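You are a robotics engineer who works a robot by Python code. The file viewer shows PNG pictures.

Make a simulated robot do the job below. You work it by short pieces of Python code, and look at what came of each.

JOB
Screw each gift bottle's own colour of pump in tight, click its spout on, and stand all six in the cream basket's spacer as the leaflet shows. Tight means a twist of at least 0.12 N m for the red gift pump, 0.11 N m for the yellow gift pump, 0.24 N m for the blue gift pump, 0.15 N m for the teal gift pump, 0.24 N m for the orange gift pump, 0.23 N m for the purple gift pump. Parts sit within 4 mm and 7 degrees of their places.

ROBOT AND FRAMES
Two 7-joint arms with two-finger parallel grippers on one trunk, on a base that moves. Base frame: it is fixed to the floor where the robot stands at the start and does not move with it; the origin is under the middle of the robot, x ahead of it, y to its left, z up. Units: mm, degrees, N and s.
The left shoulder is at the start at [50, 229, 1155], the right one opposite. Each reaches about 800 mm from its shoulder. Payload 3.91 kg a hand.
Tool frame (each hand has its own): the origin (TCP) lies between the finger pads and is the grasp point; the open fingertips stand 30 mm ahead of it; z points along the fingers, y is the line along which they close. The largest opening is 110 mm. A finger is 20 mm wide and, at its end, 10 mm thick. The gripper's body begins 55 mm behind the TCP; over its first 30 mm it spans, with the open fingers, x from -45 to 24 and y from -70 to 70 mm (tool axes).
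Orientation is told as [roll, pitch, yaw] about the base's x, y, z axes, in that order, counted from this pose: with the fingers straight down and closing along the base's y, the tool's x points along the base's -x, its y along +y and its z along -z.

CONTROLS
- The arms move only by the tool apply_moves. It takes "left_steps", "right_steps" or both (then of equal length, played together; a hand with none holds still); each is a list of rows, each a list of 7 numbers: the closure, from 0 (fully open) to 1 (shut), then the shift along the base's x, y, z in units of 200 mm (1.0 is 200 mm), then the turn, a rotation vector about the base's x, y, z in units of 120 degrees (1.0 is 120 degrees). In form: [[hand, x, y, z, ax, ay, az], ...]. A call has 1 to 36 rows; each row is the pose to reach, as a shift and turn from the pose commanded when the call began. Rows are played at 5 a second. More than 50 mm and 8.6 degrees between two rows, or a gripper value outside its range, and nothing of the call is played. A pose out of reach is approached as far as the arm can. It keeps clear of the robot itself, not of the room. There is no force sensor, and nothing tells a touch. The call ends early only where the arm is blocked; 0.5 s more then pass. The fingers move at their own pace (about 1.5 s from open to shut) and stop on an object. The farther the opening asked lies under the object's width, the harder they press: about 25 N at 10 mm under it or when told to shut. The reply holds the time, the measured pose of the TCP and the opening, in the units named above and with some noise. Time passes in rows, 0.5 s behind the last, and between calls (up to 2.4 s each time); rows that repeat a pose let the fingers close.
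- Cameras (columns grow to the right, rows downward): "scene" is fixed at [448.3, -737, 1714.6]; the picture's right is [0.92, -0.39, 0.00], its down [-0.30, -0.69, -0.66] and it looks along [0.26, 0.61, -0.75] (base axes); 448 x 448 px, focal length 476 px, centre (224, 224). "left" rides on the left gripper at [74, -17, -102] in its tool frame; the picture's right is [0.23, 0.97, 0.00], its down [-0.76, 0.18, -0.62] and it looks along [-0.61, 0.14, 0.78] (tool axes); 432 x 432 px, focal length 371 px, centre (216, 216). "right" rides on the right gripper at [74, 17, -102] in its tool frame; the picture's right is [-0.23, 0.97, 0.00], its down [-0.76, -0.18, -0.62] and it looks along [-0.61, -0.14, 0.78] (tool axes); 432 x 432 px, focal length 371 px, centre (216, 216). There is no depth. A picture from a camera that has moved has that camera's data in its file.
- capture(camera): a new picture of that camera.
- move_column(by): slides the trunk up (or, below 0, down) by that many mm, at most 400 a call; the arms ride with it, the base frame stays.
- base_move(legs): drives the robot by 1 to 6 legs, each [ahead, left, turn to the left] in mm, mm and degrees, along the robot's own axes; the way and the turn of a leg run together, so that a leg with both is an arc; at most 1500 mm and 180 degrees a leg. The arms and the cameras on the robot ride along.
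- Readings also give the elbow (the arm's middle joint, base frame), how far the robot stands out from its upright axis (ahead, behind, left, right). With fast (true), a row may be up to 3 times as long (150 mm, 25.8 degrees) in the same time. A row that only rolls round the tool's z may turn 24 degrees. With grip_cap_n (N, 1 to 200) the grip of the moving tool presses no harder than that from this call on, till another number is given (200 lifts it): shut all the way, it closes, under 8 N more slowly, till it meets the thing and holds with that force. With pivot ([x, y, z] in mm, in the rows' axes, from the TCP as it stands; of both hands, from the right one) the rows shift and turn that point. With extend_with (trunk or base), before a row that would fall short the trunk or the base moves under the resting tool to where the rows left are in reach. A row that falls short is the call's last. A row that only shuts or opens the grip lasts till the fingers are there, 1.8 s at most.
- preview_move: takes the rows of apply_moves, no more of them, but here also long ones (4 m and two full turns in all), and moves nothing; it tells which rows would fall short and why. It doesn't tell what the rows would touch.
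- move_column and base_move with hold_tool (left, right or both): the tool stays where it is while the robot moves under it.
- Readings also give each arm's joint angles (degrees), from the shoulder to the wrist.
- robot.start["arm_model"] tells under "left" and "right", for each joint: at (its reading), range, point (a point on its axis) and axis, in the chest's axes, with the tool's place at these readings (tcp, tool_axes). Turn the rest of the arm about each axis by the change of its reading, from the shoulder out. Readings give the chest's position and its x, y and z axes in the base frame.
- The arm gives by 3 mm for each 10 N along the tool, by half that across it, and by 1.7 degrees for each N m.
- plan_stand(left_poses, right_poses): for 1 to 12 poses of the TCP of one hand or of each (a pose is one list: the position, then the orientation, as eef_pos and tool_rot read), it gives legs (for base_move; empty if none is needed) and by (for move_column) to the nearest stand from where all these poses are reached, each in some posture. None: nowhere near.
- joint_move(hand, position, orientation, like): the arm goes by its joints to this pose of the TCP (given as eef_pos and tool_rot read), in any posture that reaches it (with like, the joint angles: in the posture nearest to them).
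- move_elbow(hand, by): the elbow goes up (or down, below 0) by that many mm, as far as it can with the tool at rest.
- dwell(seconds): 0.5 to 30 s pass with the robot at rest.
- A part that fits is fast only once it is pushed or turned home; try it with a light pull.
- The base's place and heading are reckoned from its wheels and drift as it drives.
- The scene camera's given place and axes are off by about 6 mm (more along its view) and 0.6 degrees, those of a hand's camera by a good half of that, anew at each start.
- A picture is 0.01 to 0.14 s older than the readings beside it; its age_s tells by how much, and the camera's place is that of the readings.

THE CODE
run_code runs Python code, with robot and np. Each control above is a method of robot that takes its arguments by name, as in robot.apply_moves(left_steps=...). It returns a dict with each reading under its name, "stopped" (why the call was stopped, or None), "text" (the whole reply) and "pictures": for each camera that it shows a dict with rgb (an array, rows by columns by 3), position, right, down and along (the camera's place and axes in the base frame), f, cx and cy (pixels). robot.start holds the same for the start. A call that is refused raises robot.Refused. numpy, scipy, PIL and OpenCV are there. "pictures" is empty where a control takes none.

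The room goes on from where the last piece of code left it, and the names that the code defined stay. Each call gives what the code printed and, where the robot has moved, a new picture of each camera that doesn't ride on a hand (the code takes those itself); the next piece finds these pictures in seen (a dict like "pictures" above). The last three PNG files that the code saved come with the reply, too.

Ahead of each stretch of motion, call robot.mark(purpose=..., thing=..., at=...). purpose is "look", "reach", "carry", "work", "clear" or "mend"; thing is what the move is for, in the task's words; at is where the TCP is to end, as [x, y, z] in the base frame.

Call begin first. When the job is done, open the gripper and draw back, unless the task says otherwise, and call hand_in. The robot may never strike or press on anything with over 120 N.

Request:
begin()

```text
The code runs in /workdir/runs/start0.
clock: 0.0
left_eef_pos: [402.4, 108.0, 1134.1]
left_tool_rot: [0.0, 0.0, 0.0]
left_grip_width: 110.0
left_joint angles: [115.0, 33.5, -89.2, 103.5, -66.1, 99.0, -107.8]
left_elbow: [296.0, 386.2, 1270.4]
right_eef_pos: [350.0, -224.8, 1160.6]
right_tool_rot: [0.0, 0.0, 0.0]
right_grip_width: 110.2
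right_joint angles: [105.5, 54.0, -68.9, 115.8, -65.2, 115.2, -110.9]
right_elbow: [238.6, -468.7, 1218.1]
trunk travel left (down, up): [-375.0, 128.0]
robot x, y, heading: [-0.0, 0.2, 0.3]
stands out: [447.0, 295.0, 441.0, 536.0]
chest position: [1.1, 0.2, 1154.9]
chest axes: [[1.0, 0.0, 0.0], [0.0, 1.0, 0.0], [0.0, 0.0, 1.0]]
at 0 s; pictures: scene
```

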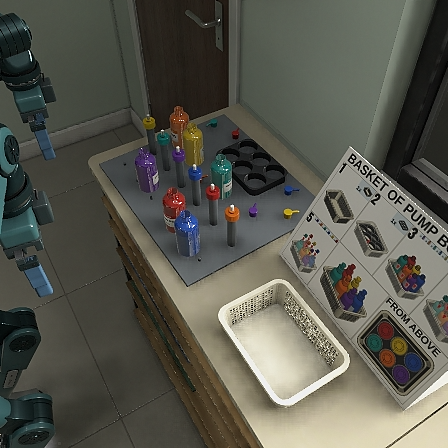

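```python
from PIL import Image
import json, os
print(os.getcwd())
print({k:(v if k!='pictures' else list(v)) for k,v in robot.start.items() if k not in('text',)})
def save(p,name,scale=2,crop=None):
    im=Image.fromarray(p['rgb'])
    if crop: im=im.crop(crop)
    im=im.resize((int(im.width*scale),int(im.height*scale)),Image.LANCZOS); im.save(name)
S0=robot.start['pictures']['scene']
print({k:v for k,v in S0.items() if k!='rgb'})
save(S0,'s.png',3)
L=robot.capture(camera='left'); R=robot.capture(camera='right')
print(L['text'])
save(L['pictures']['left'],'l.png'); save(R['pictures']['right'],'r.png')
```

```text
/workdir/runs/start0
{'stopped': None, 'clock': 0.0, 'left_eef_pos': [402.4, 108.0, 1134.1], 'left_tool_rot': [0.0, 0.0, 0.0], 'left_grip_width': 110.0, 'left_joint angles': [115.0, 33.5, -89.2, 103.5, -66.1, 99.0, -107.8], 'left_elbow': [296.0, 386.2, 1270.4], 'right_eef_pos': [350.0, -224.8, 1160.6], 'right_tool_rot': [0.0, 0.0, 0.0], 'right_grip_width': 110.2, 'right_joint angles': [105.5, 54.0, -68.9, 115.8, -65.2, 115.2, -110.9], 'right_elbow': [238.6, -468.7, 1218.1], 'trunk travel left (down, up)': [-375.0, 128.0], 'robot x, y, heading': [-0.0, 0.2, 0.3], 'stands out': [447.0, 295.0, 441.0, 536.0], 'chest position': [1.1, 0.2, 1154.9], 'chest axes': [[1.0, 0.0, 0.0], [0.0, 1.0, 0.0], [0.0, 0.0, 1.0]], 'pictures': ['scene', 'right', 'left'], 'arm_model': {'left': {'at': [115.05, 33.51, -89.22, 103.5, -66.1, 99.0, -107.85], 'range': [[-66.0, 170.0], [-23.0, 147.0], [-147.0, 147.0], [2.0, 144.0], [-164.0, 164.0], [-115.0, 115.0], [-172.0, 172.0]], 'point': [[50.0, 164.6, 0.0], [50.0, 229.0, 0.0], [120.2, 280.3, 32.8], [294.0, 383.5, 114.4], [340.3, 300.1, 137.4], [402.4, 108.5, 169.4], [402.4, 108.4, 114.4]], 'axis': [[0.0, -1.0, 0.0], [-0.4234, 0.0, 0.9059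], [-0.7553, -0.5521, -0.353], [0.4302, -0.0114, -0.9027], [-0.3044, 0.9395, -0.1569], [0.9513, 0.3083, 0.0007], [-0.0009, 0.0003, 1.0]], 'slides': [False, False, False, False, False, False, False], 'tcp': [402.5, 108.4, -20.6], 'tool_axes': [[-1.0, -0.0019, -0.0009], [-0.0019, 1.0, -0.0003], [0.0009, -0.0003, -1.0]]}, 'right': {'at': [105.45, 53.97, -68.89, 115.76, -65.22, 115.16, -110.85], 'range': [[-66.0, 170.0], [-23.0, 147.0], [-147.0, 147.0], [2.0, 144.0], [-164.0, 164.0], [-115.0, 115.0], [-172.0, 172.0]], 'point': [[50.0, -164.6, 0.0], [50.0, -229.0, 0.0], [102.7, -304.2, 14.6], [238.4, -468.7, 59.6], [285.0, -397.3, 108.0], [350.7, -224.8, 194.8], [350.7, -224.8, 139.8]], 'axis': [[0.0, -1.0, 0.0], [0.2665, 0.0, -0.9638], [0.5669, -0.8087, 0.1567], [-0.5293, -0.2118, 0.8216], [0.3221, 0.8457, 0.4255], [-0.9345, 0.356, -0.0002], [0.0003, 0.0003, -1.0]], 'slides': [False, False, False, False, False, False, False], 'tcp': [350.7, -224.8, 4.8], 'tool_axes': [[-1.0, 0.0, -0.0003], [0.0, 1.0, 0.0003], [0.0003, 0.0003, -1.0]]}}}
{'position': array([ 448.3, -737. , 1714.6]), 'right': array([ 0.919 , -0.3942,  0.    ]), 'down': array([-0.2962, -0.6905, -0.6599]), 'along': array([ 0.2602,  0.6065, -0.7513]), 'f': 475.9, 'cx': 224.0, 'cy': 224.0, 'age_s': 0.109}
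taken
at 0 s; pictures: s.png, l.png, r.png
```

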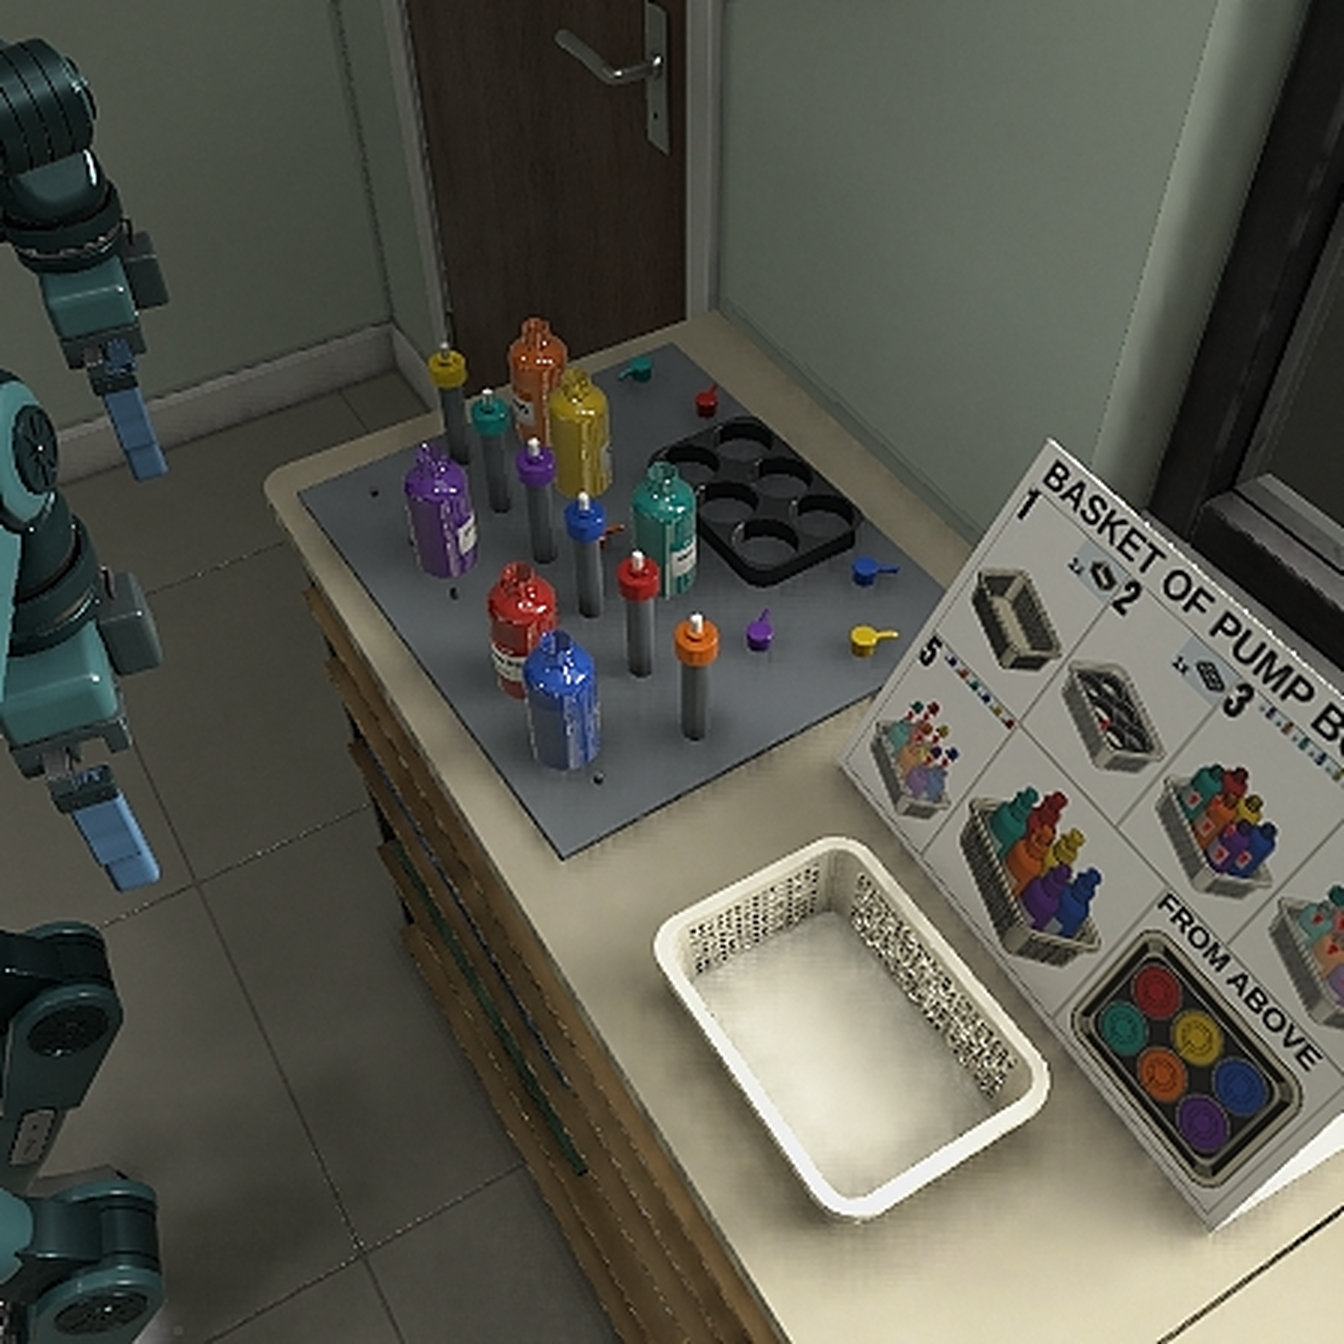

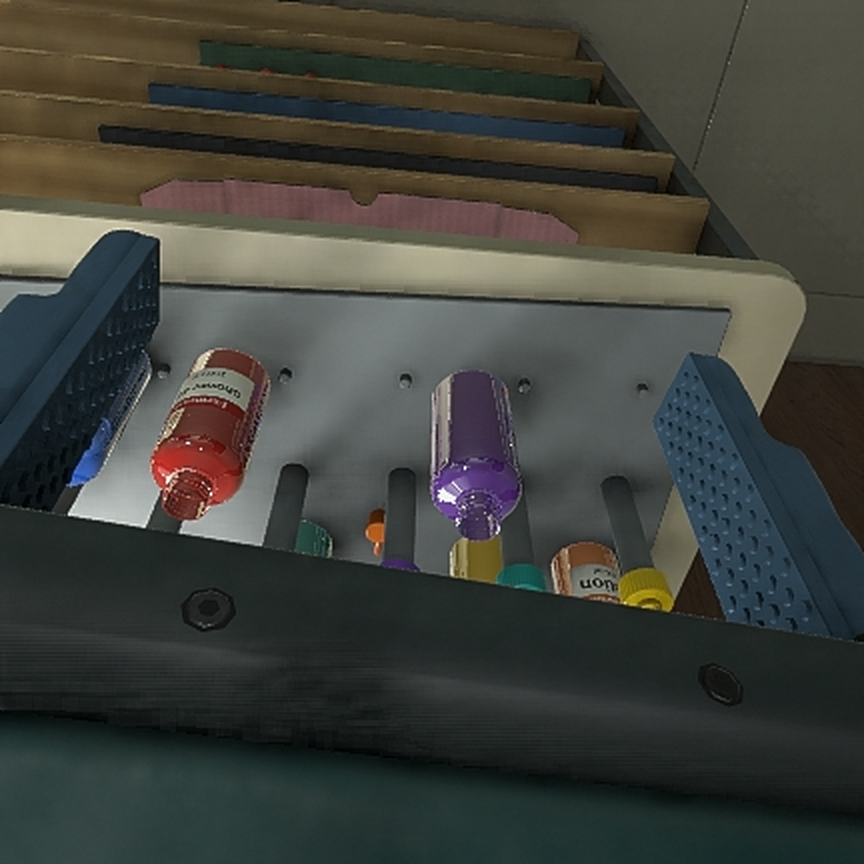

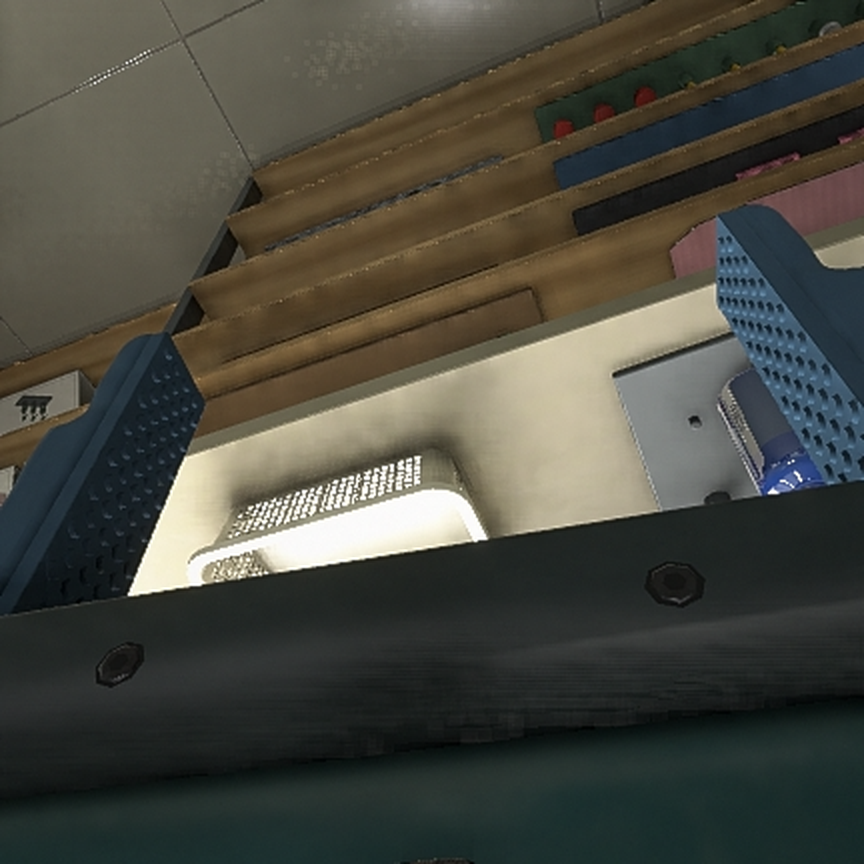

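```python
import cv2
def avg(cam,n=8):
    ps=[robot.capture(camera=cam)['pictures'][cam] for _ in range(n)]
    p=dict(ps[-1]); p['f32']=np.mean([q['rgb'].astype(np.float32) for q in ps],0); p['rgb']=np.clip(p['f32']+.5,0,255).astype(np.uint8)
    for k in ('position','right','down','along'): p[k]=np.mean([q[k] for q in ps],0)
    print('std between', np.std([q['rgb'].astype(np.float32) for q in ps],0).mean())
    return p
S=avg('scene',12)
L0=avg('left',6); R0=avg('right',6)
save(S,'a.png',6,(270,135,448,420))
save(S,'b.png',6,(85,95,325,295))
r=robot.capture(camera='scene'); print({k:v for k,v in r.items() if k!='pictures'})
```

```text
std between 0.71309924
std between 2.2784708
std between 1.6612518
{'stopped': None, 'text': 'taken', 'taken': ''}
at 0 s; pictures: a.png, b.png
```

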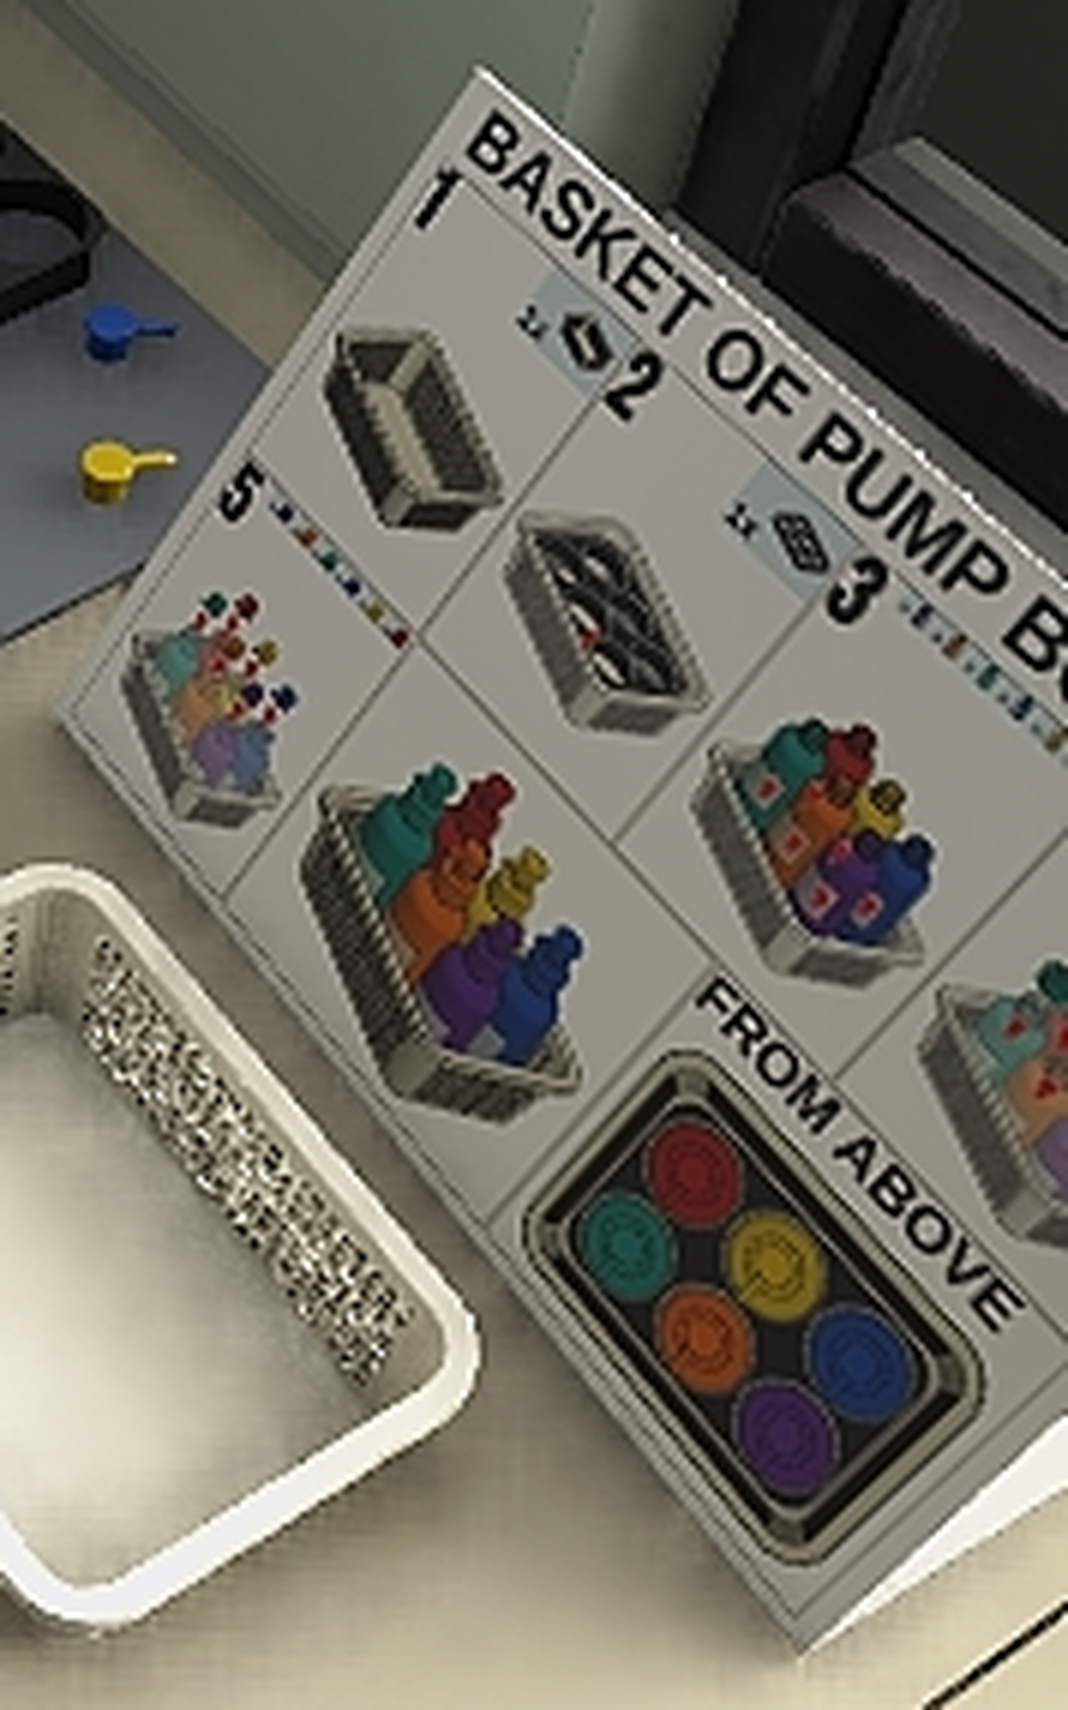

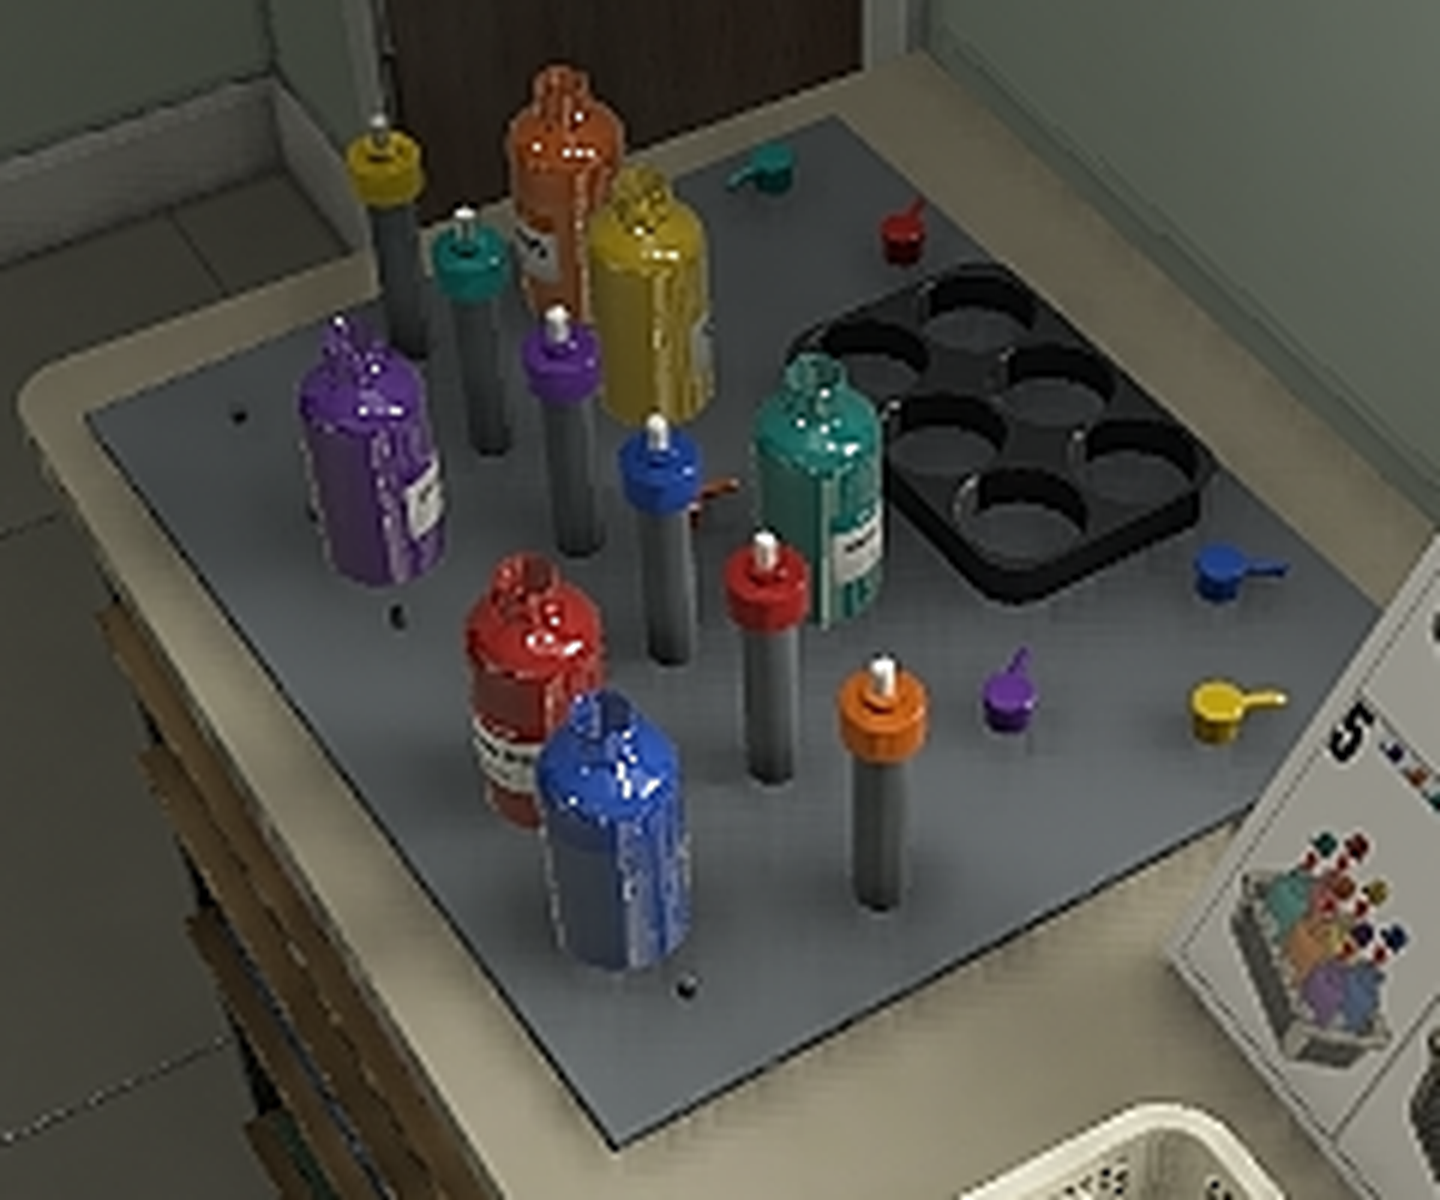

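```python
def ray(p,u,v):
    d=p['along']+p['right']*(u-p['cx'])/p['f']+p['down']*(v-p['cy'])/p['f']
    return np.array(p['position'],float), d/np.linalg.norm(d)
def onz(p,u,v,z):
    o,d=ray(p,u,v); return o+d*(z-o[2])/d[2]
def proj(p,X):
    X=np.asarray(X,float)-p['position']
    z=X@p['along']
    return np.stack([p['cx']+p['f']*(X@p['right'])/z, p['cy']+p['f']*(X@p['down'])/z],-1)
def tri(*obs):
    A=np.zeros((3,3));b=np.zeros(3); rs=[]
    for p,u,v in obs:
        o,d=ray(p,u,v); M=np.eye(3)-np.outer(d,d); A+=M;b+=M@o; rs.append((o,M))
    X=np.linalg.solve(A,b)
    return X,[round(float(np.linalg.norm(M@(X-o))),1) for o,M in rs]
np.set_printoptions(precision=1,suppress=True,linewidth=160)
for p in (L0,R0): print({k:np.round(v,3).tolist() for k,v in p.items() if k not in('rgb','f32')})
print(tri((S,99.7,164.2),(L0,365,155)))
print(tri((S,187.8,286.3),(R0,307,187.5)))
print(tri((S,85+238/6,95+415/6),(L0,321,194.5)))
print(tri((S,85+397/6,95+615/6),(L0,202.5,190)))
print(tri((S,85+686/6,95+986/6),(R0,348,210.5)))
```

```text
{'position': [328.2, 92.4, 1235.6], 'right': [-0.23, 0.973, 0.0], 'down': [0.761, 0.179, 0.624], 'along': [0.607, 0.143, -0.782], 'f': 371.2, 'cx': 216.0, 'cy': 216.0, 'age_s': 0.116}
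{'position': [277.3, -206.4, 1261.9], 'right': [0.228, 0.974, 0.002], 'down': [0.761, -0.179, 0.623], 'along': [0.607, -0.14, -0.782], 'f': 371.2, 'cx': 216.0, 'cy': 216.0, 'age_s': 0.095}
(array([522.7, 341.8, 804.7]), [4.8, 4.8])
(array([ 612.5, -143.7,  803.1]), [1.0, 1.0])
(array([588.5, 305.6, 813.1]), [3.1, 3.1])
(array([615.4, 142.3, 820. ]), [3.9, 3.9])
(array([663.3, -87.3, 811.1]), [0.2, 0.2])
at 0 s; pictures: none, as the robot has not moved
```

```python
def ortho(p,z,x0,x1,y0,y1,res=0.7,grid=50,name=None,src=None):
    # image: up=+x, left=+y
    xs=np.arange(x1,x0,-res); ys=np.arange(y1,y0,-res)
    X,Y=np.meshgrid(xs,ys,indexing='ij'); P=np.stack([X,Y,np.full_like(X,z)],-1)
    uv=proj(p,P).astype(np.float32)-0.5
    im=cv2.remap(p['rgb'] if src is None else src,uv[...,0],uv[...,1],cv2.INTER_CUBIC).copy()
    if grid:
        for x in np.arange(np.ceil(x0/grid)*grid,x1,grid):
            r=int(round((x1-x)/res)); cv2.line(im,(0,r),(12,r),(255,255,0),1); cv2.putText(im,str(int(x)),(14,r+4),0,0.4,(255,255,0),1)
            for y in np.arange(np.ceil(y0/grid)*grid,y1,grid):
                c=int(round((y1-y)/res)); cv2.drawMarker(im,(c,r),(255,255,0),cv2.MARKER_CROSS,5,1)
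        for y in np.arange(np.ceil(y0/grid)*grid,y1,grid):
            c=int(round((y1-y)/res)); cv2.putText(im,str(int(y)),(c-12,12),0,0.4,(255,255,0),1)
    if name: Image.fromarray(im).save(name)
    return im
ortho(S,804,450,1100,-650,450,0.75,name='a.png')
BL=onz(S,279.2,254.7,802); BR=onz(S,403.3,410.8,802); print(BL,BR,np.linalg.norm(BR-BL))
e=(BR-BL)/np.linalg.norm(BR-BL)
o,d=ray(S,349.7,146.3); t=((BL-o)@e)/(d@e); TL=o+t*d; print(TL,np.linalg.norm(TL-BL))
H=np.linalg.norm(TL-BL); up=(TL-BL)/H; W=np.linalg.norm(BR-BL)
a,b=np.meshgrid(np.arange(0,W,0.25),np.arange(H,0,-0.25)); P=BL+a[...,None]*e+b[...,None]*up
uv=proj(S,P).astype(np.float32)-.5
Image.fromarray(cv2.remap(S['rgb'],uv[...,0],uv[...,1],cv2.INTER_LANCZOS4)).save('b.png')
```

```text
[ 848.  -143.6  802. ] [ 891.1 -568.1  802. ] 426.7555145168353
[ 993.4 -128.8 1078.3] 312.56014181197423
at 0 s; pictures: a.png, b.png
```

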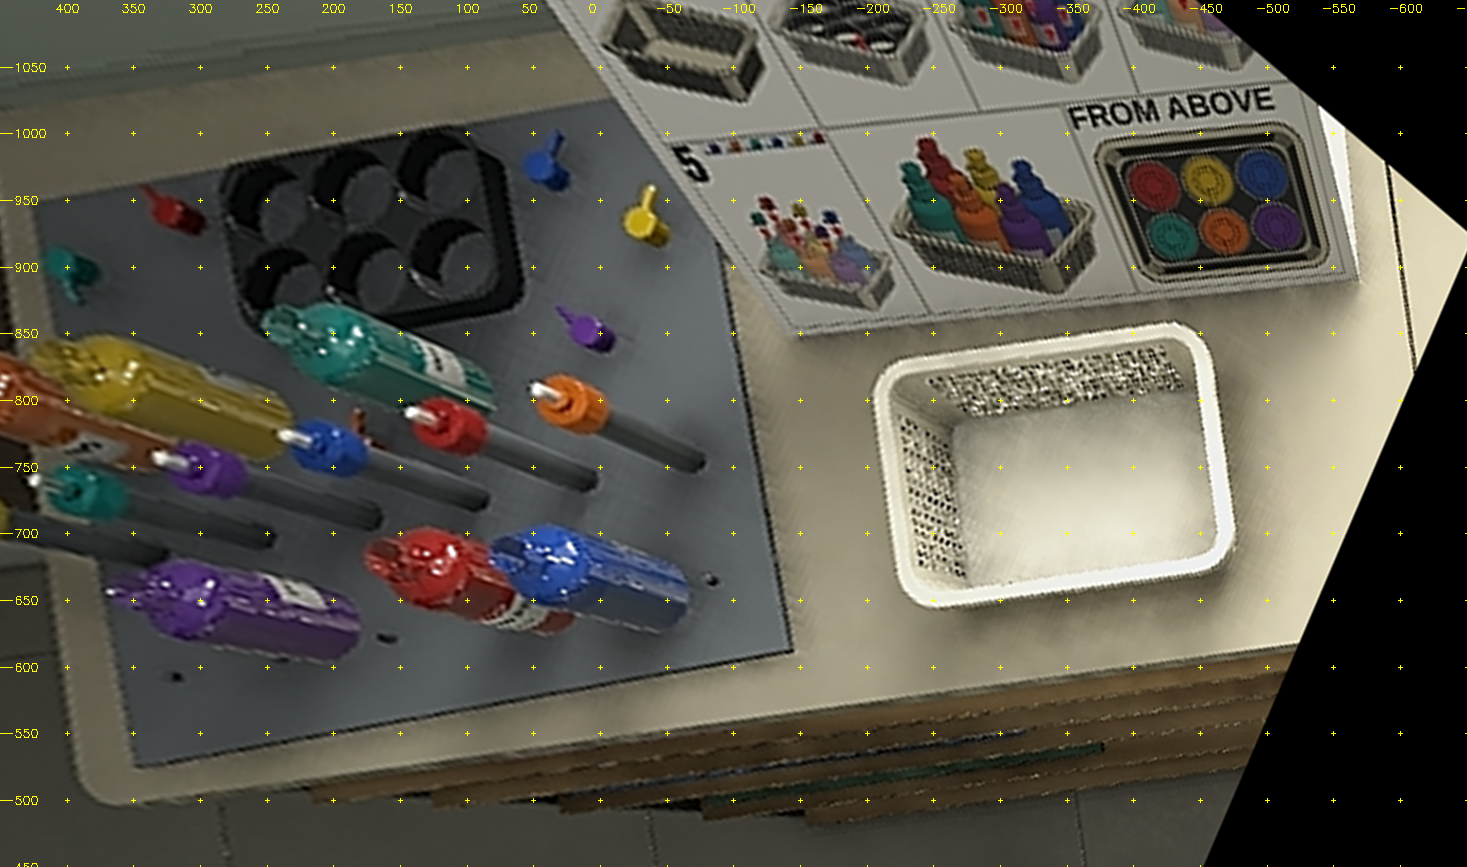

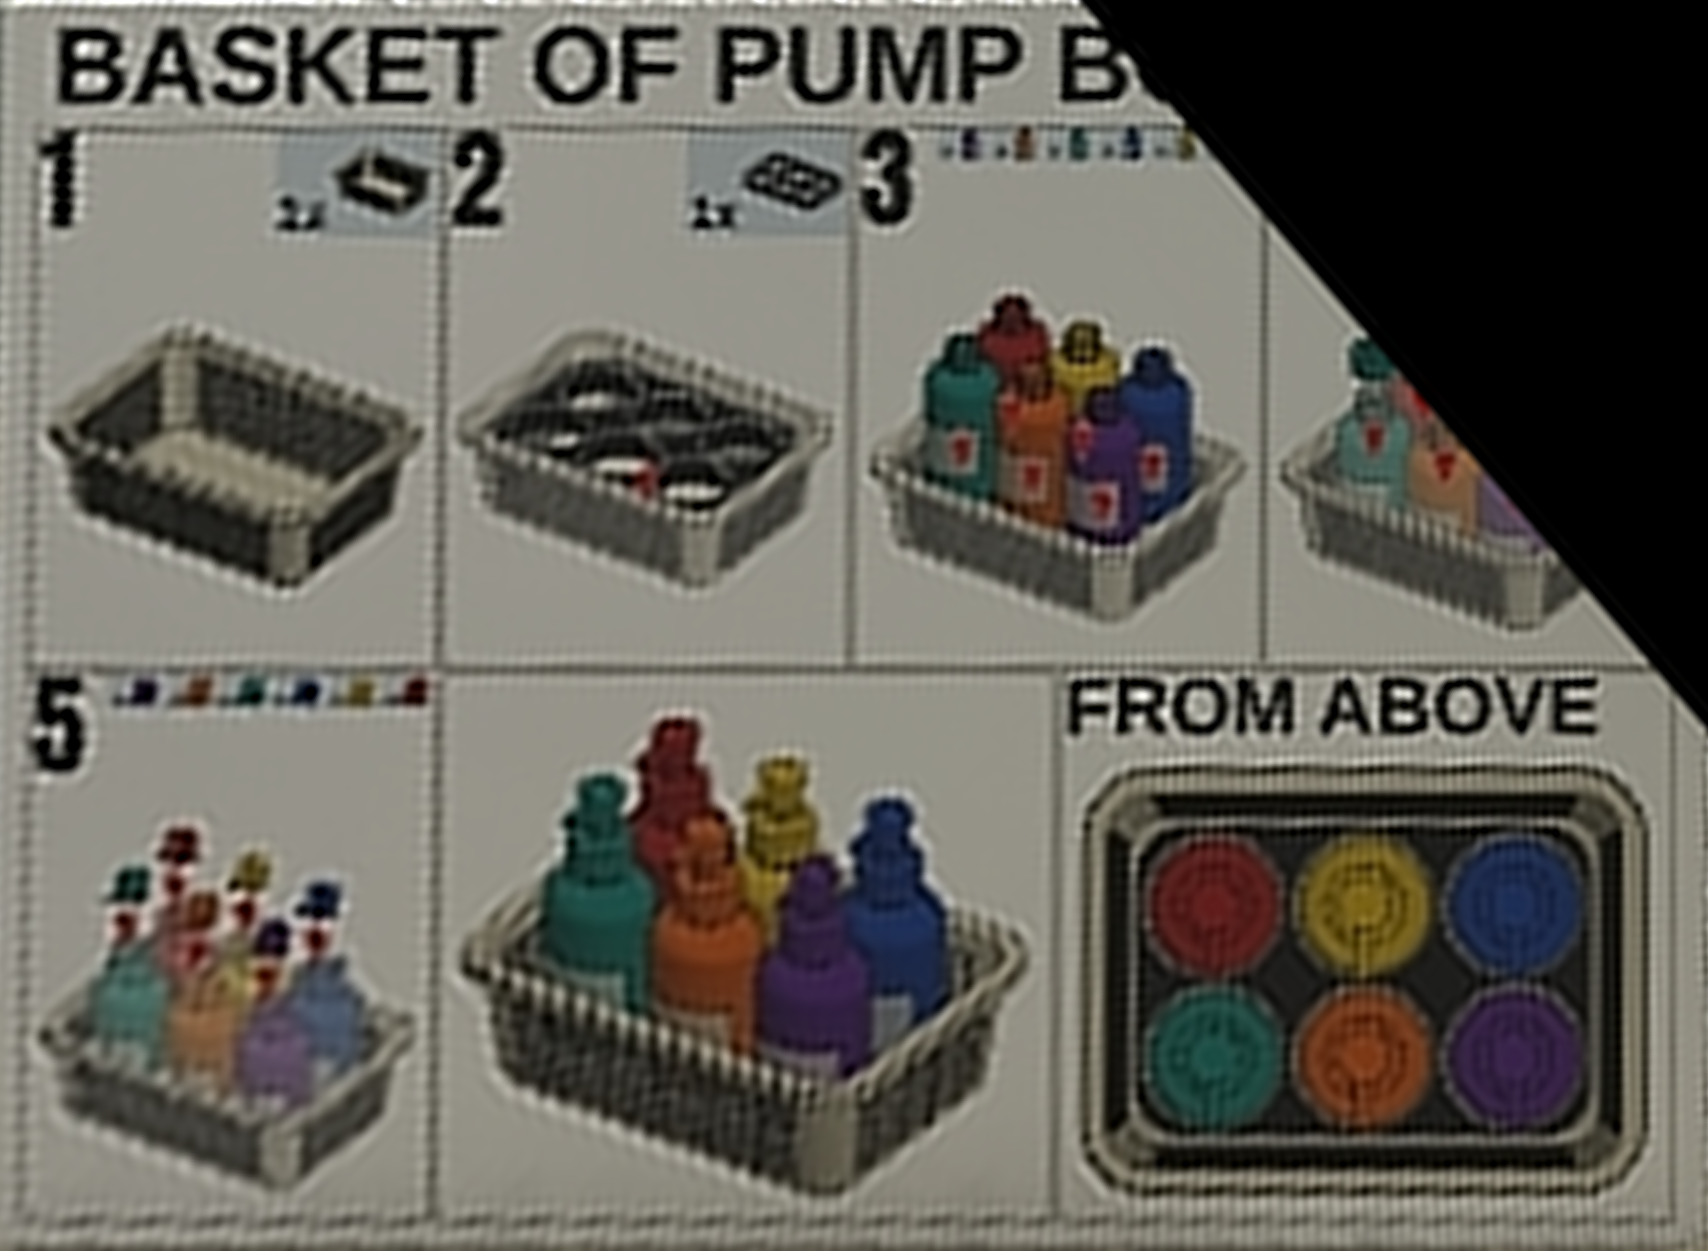

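```python
def gam(p,g=0.6):
    q=dict(p); q['rgb']=(255*(p['rgb']/255.)**g).astype(np.uint8); return q
save(gam(S),'a.png',4,(0,200,240,448))
ortho(gam(S),0,-100,900,-500,700,1.2,100,name='b.png')
# pump holders' feet, bottle feet, tops
def sp(u,v): return 85+u/6,95+v/6
feet={'yellow':(408,345),'teal':(490,440),'purple':(578,540),'blue':(672,650),'red':(772,768),'orange':(879,892)}
tops={'yellow':(379,120),'teal':(464,214),'purple':(556,313),'blue':(656,421),'red':(765,538),'orange':(883,663)}
def height(p,xy,u,v):
    o,d=ray(p,u,v); t=((np.array(xy[:2])-o[:2])@d[:2])/(d[:2]@d[:2]); return o+t*d
for k in feet:
    f=onz(S,*sp(*feet[k]),804); print(k,f,height(S,f,*sp(*tops[k])))
bf={'purple':(385,535),'blue':(622,912),'teal':(822,578),'yellow':(656,380)}
bt={'purple':(352,330),'blue':(602,708),'teal':(815,372),'yellow':(640,183),'red':(526,572),'orange':(560,80)}
for k in bf:
    f=onz(S,*sp(*bf[k]),804); print(k,f,height(S,f,*sp(*bt[k])))
print(tri((S,*sp(*bt['purple'])),(L0,240,261)), tri((S,*sp(*bt['red'])),(L0,93,251)))
```

```text
yellow [682.3 336.8 804. ] [683.9 336.5 936. ]
teal [697.  255.5 804. ] [697.6 255.4 936.4]
purple [712.2 175.2 804. ] [711.9 175.3 936.9]
blue [726.7  93.2 804. ] [726.   93.5 938.3]
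red [740.8  11.6 804. ] [740.3  11.8 939.5]
orange [755.2 -68.3 804. ] [755.1 -68.2 940.1]
purple [632.1 213.1 804. ] [632.3 213.1 924.9]
blue [654.9 -36.6 804. ] [654.2 -36.4 926.7]
teal [805.1 108.5 804. ] [802.8 109.5 925.5]
yellow [784.5 264.8 804. ] [782.8 265.3 920.8]
(array([625.8, 193.2, 935.4]), [5.6, 5.6]) (array([644.9,  27.1, 938.1]), [4.8, 4.8])
at 0 s; pictures: a.png, b.png
```

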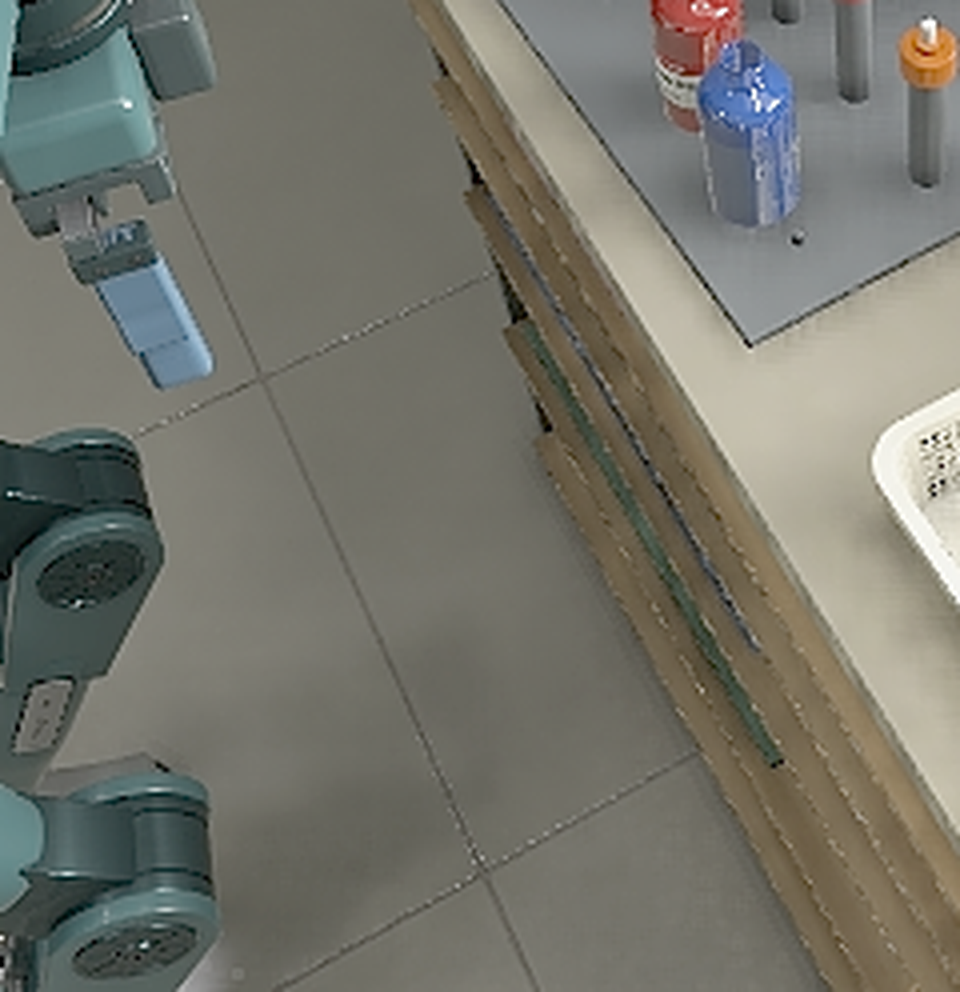

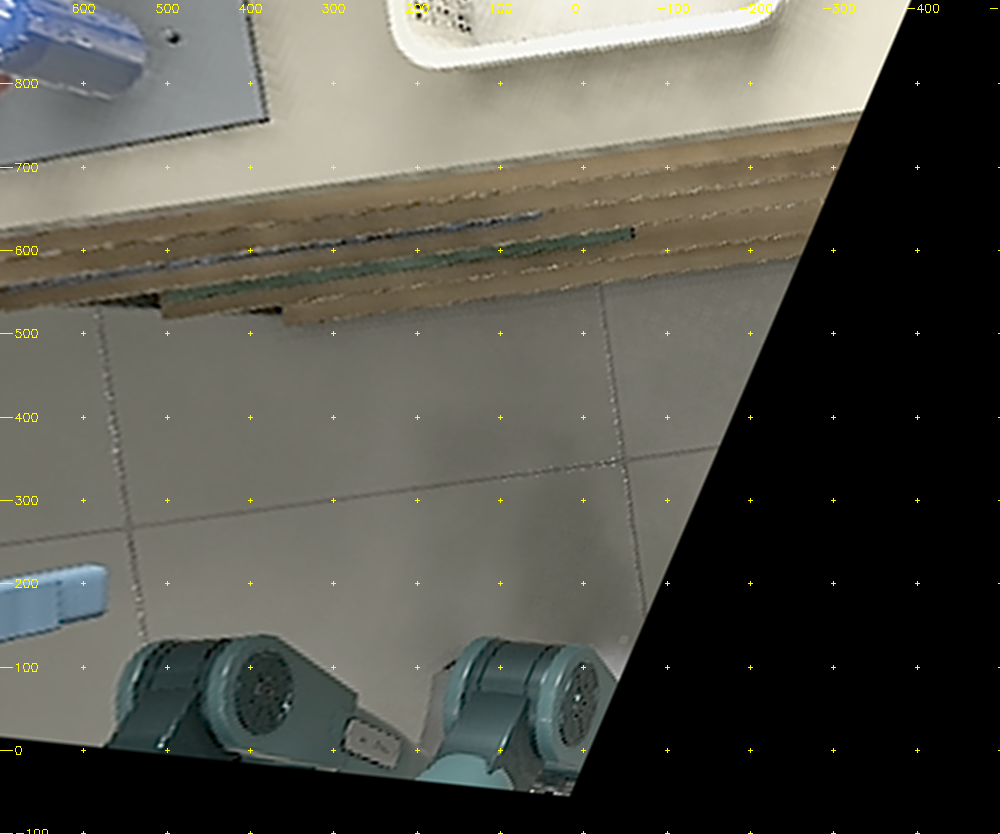

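```python
from scipy.spatial.transform import Rotation as Rot
from scipy.optimize import least_squares
AM=robot.start['arm_model']
R0m=np.diag([-1.,1,-1])
def fk(h,q,all=False):
    m=AM[h]; R=np.eye(3); t=np.zeros(3); pts=[]
    for i in range(7):
        a=np.array(m['axis'][i]); a=a/np.linalg.norm(a); p=np.array(m['point'][i])
        pts.append(R@p+t)
        Ri=Rot.from_rotvec(a*np.radians(q[i]-m['at'][i])).as_matrix()
        t=R@(p-Ri@p)+t; R=R@Ri
    P=R@np.array(m['tcp'])+t; T=R@np.array(m['tool_axes']).T
    return (P,T,pts) if all else (P,T)
def rpy2R(r): return Rot.from_euler('xyz',r,degrees=True).as_matrix()@R0m
def R2rpy(R): return Rot.from_matrix(R@R0m.T).as_euler('xyz',degrees=True)
def Rz(a): return Rot.from_euler('z',a,degrees=True).as_matrix()
def Ry(a): return Rot.from_euler('y',a,degrees=True).as_matrix()
def ik(h,P,T,q0=None,base=(0,0,0),cz=1155,w=0.02):
    B=Rz(base[2]); Pl=B.T@(np.array(P)-np.array([base[0],base[1],cz])); Tl=B.T@T
    m=AM[h]; lo,hi=np.array(m['range']).T; q0=np.array(m['at']) if q0 is None else np.array(q0)
    q0=np.clip(q0,lo+2.1,hi-2.1)
    def f(q):
        p,t=fk(h,q); return np.r_[p-Pl,200*Rot.from_matrix(t@Tl.T).as_rotvec(),w*(q-q0)]
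    s=least_squares(f,q0,bounds=(lo+2,hi-2),max_nfev=60)
    return s.x,np.linalg.norm(s.fun[:6])
print('floor corner',onz(S,131,123,0),onz(S,0,160,0),onz(S,145,143,0))
print('table far-left corner',onz(S,238,104,802),onz(S,89,160,802))
# items
ZT=804
def spz(u,v,z): return onz(S,*sp(u,v),z)
sp0={'teal':(773,158),'red':(903,228),'purple':(1008,692),'blue':(1219,562),'yellow':(1217,699)}
nz0={'teal':(730,184),'red':(918,202),'purple':(1023,653),'blue':(1283,570),'yellow':(1283,699)}
for k in sp0:
    a=spz(*sp0[k],822); b=spz(*nz0[k],820); print(k,a,np.degrees(np.arctan2(*(b-a)[1::-1])).round(),np.linalg.norm((b-a)[:2]).round())
for k in bt: print(k,spz(*bt[k],928))
for hole in [(978,305),(1055,378),(1140,456),(868,352),(945,428),(1024,510)]: print(spz(*hole,826))
for z in (860,870,880): print(z,[onz(S,u/3,v/3,z)[:2] for u,v in [(640,935),(845,820),(1065,1085),(850,1240)]])
```

```text
floor corner [ 850.7 1591.4    0. ] [ 105.3 1553.     0. ] [ 872.4 1381.4    0. ]
table far-left corner [1013.   462.9  802. ] [502.5 380.3 802. ]
teal [894.6 382.7 822. ] -162.0 29.0
red [932.4 303.9 822. ] 48.0 25.0
purple [844.1  -2.9 822. ] 50.0 26.0
blue [964.4  31.4 822. ] -29.0 29.0
yellow [924.1 -41.7 822. ] -20.0 29.0
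purple [631.6 209.3 928. ]
blue [653.9 -37.6 928. ]
teal [801.7 106.9 928. ]
yellow [779.8 256.2 928. ]
red [651.5  42.1 928. ]
orange [773.1 344.1 928. ]
[939.2 230.6 826. ]
[949.9 167.7 826. ]
[961.8 103.5 826. ]
[876.3 219.7 826. ]
[887.5 156.2 826. ]
[897.2  92.2 826. ]
860 [array([ 629.5, -259.1]), array([ 803.7, -229.1]), array([ 836. , -466.5]), array([ 664.9, -498.8])]
870 [array([ 627.3, -264.7]), array([ 799.5, -235.1]), array([ 831.5, -469.6]), array([ 662.3, -501.5])]
880 [array([ 625.2, -270.3]), array([ 795.3, -241. ]), array([ 827. , -472.8]), array([ 659.8, -504.3])]
at 0 s; pictures: none, as the robot has not moved
```

```python
TA=7.6
def uv2xy(u,v): return (Rz(TA)@np.array([u,v,0]))[:2]
targets={'sp_teal':(895,383,836),'sp_red':(932,304,836),'sp_blue':(964,31,836),'sp_yel':(924,-42,836),'spacer':(918,162,845),
 'pumpY':(683,337,1070),'pumpO':(755,-68,1070),'botO':(773,344,1100),'bk_blue':(778,-425,965),'bk_blue_hi':(778,-425,1100),'bk_teal':(695,-305,965),'work':(640,60,965),'workhi':(640,60,1090)}
print([k for k in targets])
for th in (0,20,30,40,50):
  for ub,vs in ((220,-60),(240,-60),(240,-20)):
    vb=vs+229*np.cos(np.radians(th))-50*np.sin(np.radians(th))
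    b=uv2xy(ub,vb); hd=TA+th
    sh=np.r_[b,1155]+Rz(hd)@np.array([50,-229,0])
    print(th,ub,vs,b.round(),sh.round(),[int(np.linalg.norm(np.array(t)+[0,0,190]-sh)) for t in targets.values()])
m=AM['right']; p=np.array(m['point']); print(np.linalg.norm(p[3]-p[1]),np.linalg.norm(p[5]-p[3]))
q=np.array(m['at']); 
for e in (2,10,20,30,40):
    q[3]=e; _,_,pts=fk('right',q,True); print(e,np.linalg.norm(pts[5]-pts[1]))
```

```text
['sp_teal', 'sp_red', 'sp_blue', 'sp_yel', 'spacer', 'pumpY', 'pumpO', 'botO', 'bk_blue', 'bk_blue_hi', 'bk_teal', 'work', 'workhi']
0 220 -60 [196. 197.] [ 276.  -24. 1155.] [752, 744, 702, 661, 679, 554, 492, 633, 642, 657, 504, 373, 394]
0 240 -60 [216. 199.] [ 295.  -21. 1155.] [734, 726, 682, 642, 659, 538, 473, 616, 629, 643, 490, 354, 375]
0 240 -20 [210. 239.] [ 290.   19. 1155.] [717, 714, 686, 649, 655, 516, 484, 597, 659, 673, 518, 352, 373]
20 220 -60 [200. 166.] [ 350.  -14. 1155.] [686, 675, 628, 588, 606, 494, 421, 570, 593, 608, 451, 299, 324]
20 240 -60 [220. 169.] [ 370.  -11. 1155.] [669, 657, 609, 569, 587, 479, 403, 553, 581, 596, 438, 279, 305]
20 240 -20 [214. 208.] [ 365.   28. 1155.] [650, 643, 612, 578, 581, 455, 415, 533, 613, 628, 469, 277, 303]
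30 220 -60 [203. 141.] [ 382.  -10. 1155.] [658, 645, 597, 557, 575, 470, 391, 543, 573, 589, 430, 266, 294]
30 240 -60 [223. 144.] [ 402.   -7. 1155.] [641, 627, 577, 538, 555, 456, 373, 528, 562, 578, 417, 246, 276]
30 240 -20 [218. 184.] [ 397.   33. 1155.] [622, 613, 581, 547, 550, 430, 386, 506, 595, 610, 450, 244, 274]
40 220 -60 [207. 112.] [ 410.   -6. 1155.] [634, 620, 570, 531, 548, 450, 366, 521, 557, 573, 413, 239, 270]
40 240 -60 [227. 114.] [ 430.   -3. 1155.] [618, 602, 550, 512, 529, 436, 347, 506, 547, 563, 401, 219, 252]
40 240 -20 [222. 154.] [ 424.   36. 1155.] [598, 588, 554, 521, 523, 410, 362, 484, 581, 596, 435, 216, 250]
50 220 -60 [212.  78.] [ 432.   -3. 1155.] [616, 600, 548, 510, 527, 435, 346, 505, 545, 562, 400, 217, 250]
50 240 -60 [231.  80.] [ 452.   -0. 1155.] [600, 583, 529, 491, 508, 422, 328, 489, 535, 552, 390, 197, 234]
50 240 -20 [226. 120.] [ 446.   39. 1155.] [579, 567, 533, 501, 501, 394, 343, 466, 570, 586, 424, 194, 231]
310.6490141622857 300.62857482282016
2 610.5714646685731
10 611.133228510351
20 607.6506821422155
30 599.5448223663899
40 586.8773923744812
at 0 s; pictures: none, as the robot has not moved
```

```python
def touv(P): return (Rz(-TA)@np.r_[P[:2],0])[:2]
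for s,l in zip([(305,592),(325,660),(348,745),(376,845),(404,927)],[(710,199),(673,155),(640,109),(605,62),(578,30)]):
    X,e=tri((S,s[0]/3,s[1]/3),(L0,l[0]/2,l[1]/2)); print(X,e,touv(X))
for u,v in [(300,600),(410,730),(560,970),(765,1340)]: print(touv(onz(S,u/3,v/3,802)))
def Tdown(yaw,tilt=0,az=None):
    # fingers lean by tilt toward azimuth az (default: the tool's own heading, camera behind)
    az=yaw if az is None else az
    return Rz(az)@Ry(-tilt)@Rz(yaw-az)@R0m
for th,ub,vs in ((0,280,-60),(20,226,-55),(30,211,-55)):
    vb=vs+229*np.cos(np.radians(th))-50*np.sin(np.radians(th))
    b=uv2xy(ub,vb); base=(b[0],b[1],TA+th); print('stand',np.round(base))
    for name,P,T in [('sp_teal',(895-15,383-7,831),Tdown(28,35)),('sp_red',(932-14,304-8,831),Tdown(35,33)),('sp_blue',(964-9,31,833),Tdown(-5,20)),('sp_yel',(924,-42,836),Tdown(-10,10)),
        ('spacer',(890,156,845),Tdown(10,0)),('pumpY',(683,337,1070),Tdown(40)),('pumpO',(755,-68,1070),Tdown(10)),('botO',(773,344,950),Tdown(40)),('botOhi',(773,344,1100),Tdown(40)),
        ('bk_blue',(778,-425,965),Tdown(8)),('bk_bluehi',(778,-425,1060),Tdown(-10,10)),('red',(651,42,960),Tdown(0)),('redhi',(651,42,1080),Tdown(0)),('blue',(654,-38,960),Tdown(0)),('purple',(632,209,1080),Tdown(0))]:
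        q,e=ik('right',P,T,base=base); print('  ',name,q.round(),round(e,1))
    for name,P,az in [('Lpurple',(632,209,870),-20),('Lred',(651,42,870),-15),('Lblue',(654,-38,870),-35)]:
        T=Rz(az)@Ry(-80)@Rz(180)@R0m
        q,e=ik('left',P,T,q0=[40,30,-30,80,0,0,0],base=base); print('  ',name,q.round(),round(e,1))
```

```text
[502.2 363.8 656.1] [7.1, 7.1] [545.9 294.2]
[502.4 359.  555.2] [7.8, 7.8] [545.4 289.4]
[502.3 361.9 404.4] [7.4, 7.4] [545.8 292.3]
[501.6 361.1 200.1] [8.6, 8.6] [545.  291.6]
[505.1 357.5   1.2] [12.1, 12.1] [548.  287.5]
[516.9 141.5]
[540.3 -45.6]
[ 542.3 -305. ]
[ 531.1 -590.5]
stand [255. 205.   8.]
   sp_teal [  76.   -9. -102.   39. -116.   44. -137.] 0.0
   sp_red [  75.    3.  -96.   43. -107.   43. -159.] 0.0
   sp_blue [  77.   25.  -94.   47. -105.   59. -140.] 0.0
   sp_yel [  77.   33.  -91.   49.  -98.   68. -145.] 0.0
   spacer [  79.    8.  -93.   35.  -93.   79. -154.] 0.0
   pumpY [  99.   -0.  -83.   76.  -83.   99. -135.] 0.0
   pumpO [  96.   61.  -78.   97.  -85.  106. -146.] 0.0
   botO [  89.   -7.  -91.   51.  -90.   89. -154.] 0.0
   botOhi [ 103.  -10.  -84.   43.  -83.  102. -158.] 0.0
   bk_blue [ 130.   76. -145.   72.  -93.   71. -170.] 92.3
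   bk_bluehi [ 137.   78. -133.   64.  -90.   83. -170.] 47.4
   red [  84.   58.  -84.  124.  -92.   93. -106.] 0.0
   redhi [  97.   55.  -75.  120.  -76.  106. -105.] 0.0
   blue [  84.   72.  -85.  124.  -91.   91. -120.] 0.0
   purple [100.  24. -80. 108. -76. 101. -86.] 0.0
   Lpurple [  27.   25.  -85.  117.  -47.  -61. -101.] 0.0
   Lred [ 35. -10. -95.  86. -43. -75. -95.] 0.0
   Lblue [  45.  -15. -100.   78.  -35.  -56.  -90.] 0.0
stand [205. 172.  28.]
   sp_teal [  76.   15.  -98.   51. -122.   47. -128.] 0.0
   sp_red [  74.   27.  -93.   54. -112.   43. -150.] 0.0
   sp_blue [  75.   50.  -92.   57. -106.   59. -134.] 0.0
   sp_yel [  74.   58.  -90.   58.  -97.   66. -140.] 0.0
   spacer [  78.   34.  -90.   49.  -93.   78. -148.] 0.0
   pumpY [  98.   21.  -82.   82.  -84.  102. -131.] 0.0
   pumpO [  96.   84.  -78.  101.  -86.  108. -145.] 0.0
   botO [  88.   17.  -89.   61.  -92.   89. -149.] 0.0
   botOhi [ 102.   14.  -84.   54.  -86.  103. -152.] 0.0
   bk_blue [  44.  107.  -65.   76.  -90.   68. -170.] 92.2
   bk_bluehi [  59.  107.  -57.   67.  -90.   83. -170.] 47.9
   red [  85.   81.  -86.  129.  -91.   90. -104.] 0.0
   redhi [  98.   77.  -75.  124.  -75.  108. -102.] 0.0
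   blue [  88.   96.  -89.  129.  -91.   89. -120.] 0.0
   purple [ 99.  45. -78. 113. -77. 104. -82.] 0.0
   Lpurple [ 47.  11. -97. 101. -35. -46. -92.] 0.0
   Lred [  42.  -21. -101.   73.  -36.  -57.  -91.] 0.0
   Lblue [  34.  -21.  -90.   69.  -35.  -26. -108.] 25.0
stand [193. 145.  38.]
   sp_teal [  75.   27.  -96.   58. -125.   49. -123.] 0.0
   sp_red [  73.   39.  -92.   61. -115.   44. -144.] 0.0
   sp_blue [  73.   63.  -92.   64. -106.   58. -129.] 0.0
   sp_yel [  72.   71.  -91.   65.  -95.   64. -136.] 0.0
   spacer [  76.   48.  -89.   57.  -93.   77. -143.] 0.0
   pumpY [  97.   32.  -81.   86.  -85.  103. -127.] 0.0
   pumpO [  98.   97.  -77.  105.  -85.  110. -143.] 0.0
   botO [  87.   29.  -88.   67.  -92.   90. -145.] 0.0
   botOhi [ 101.   26.  -84.   60.  -87.  105. -147.] 0.0
   bk_blue [  61.  117.  -84.   78.  -90.   68. -170.] 90.9
   bk_bluehi [  72.  119.  -70.   70.  -90.   84. -170.] 46.8
   red [  87.   92.  -88.  133.  -91.   89. -102.] 0.0
   redhi [ 100.   88.  -74.  128.  -74.  109. -100.] 0.0
   blue [  91.  108.  -92.  132.  -91.   89. -118.] 0.0
   purple [ 99.  54. -78. 116. -77. 105. -78.] 0.0
   Lpurple [  54.    5. -101.   93.  -34.  -37.  -86.] 0.0
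   Lred [  29.  -21.  -90.   72.  -43.  -39. -106.] 9.5
   Lblue [  24.  -21.  -79.   69. -162.   12.    3.] 52.5
at 0 s; pictures: none, as the robot has not moved
```

```python
b=uv2xy(278,164); print(b)
robot.mark(purpose='reach',thing='spacer',at=[631,22,1160])
r=robot.base_move(legs=[[float(b[0]),float(b[1]),7.3]])
print(r['text'])
S1=avg('scene',6); L1=avg('left',6); R1=avg('right',6)
save(L1,'l.png',2.5); save(R1,'r.png',2.5)
```

```text
[253.9 199.3]
clock: 6.5
left_eef_pos: [591.0, 323.0, 1134.1]
left_tool_rot: [0.1, 0.0, 6.1]
left_grip_width: 110.0
left_joint angles: [115.0, 33.5, -89.2, 103.5, -66.1, 99.0, -107.8]
left_elbow: [451.9, 586.0, 1267.6]
right_eef_pos: [575.0, -13.9, 1159.2]
right_tool_rot: [0.0, 0.0, 6.1]
right_grip_width: 110.2
right_joint angles: [105.5, 54.0, -68.9, 115.8, -65.2, 115.2, -110.9]
right_elbow: [489.0, -270.7, 1213.8]
trunk travel left (down, up): [-375.0, 128.0]
robot x, y, heading: [202.3, 171.7, 5.9]
stands out: [447.0, 295.0, 441.0, 536.0]
chest position: [201.5, 172.2, 1154.9]
chest axes: [[0.9944, 0.1058, 0.0], [-0.1058, 0.9944, 0.0], [0.0, 0.0, 1.0]]
stopped in leg 1: the robot was blocked (the scanner: something stands in the base's way); the commanded pose is now the measured one
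std between 0.66009784
std between 2.9790654
std between 2.5529394
at 7 s; pictures: scene, l.png, r.png
```

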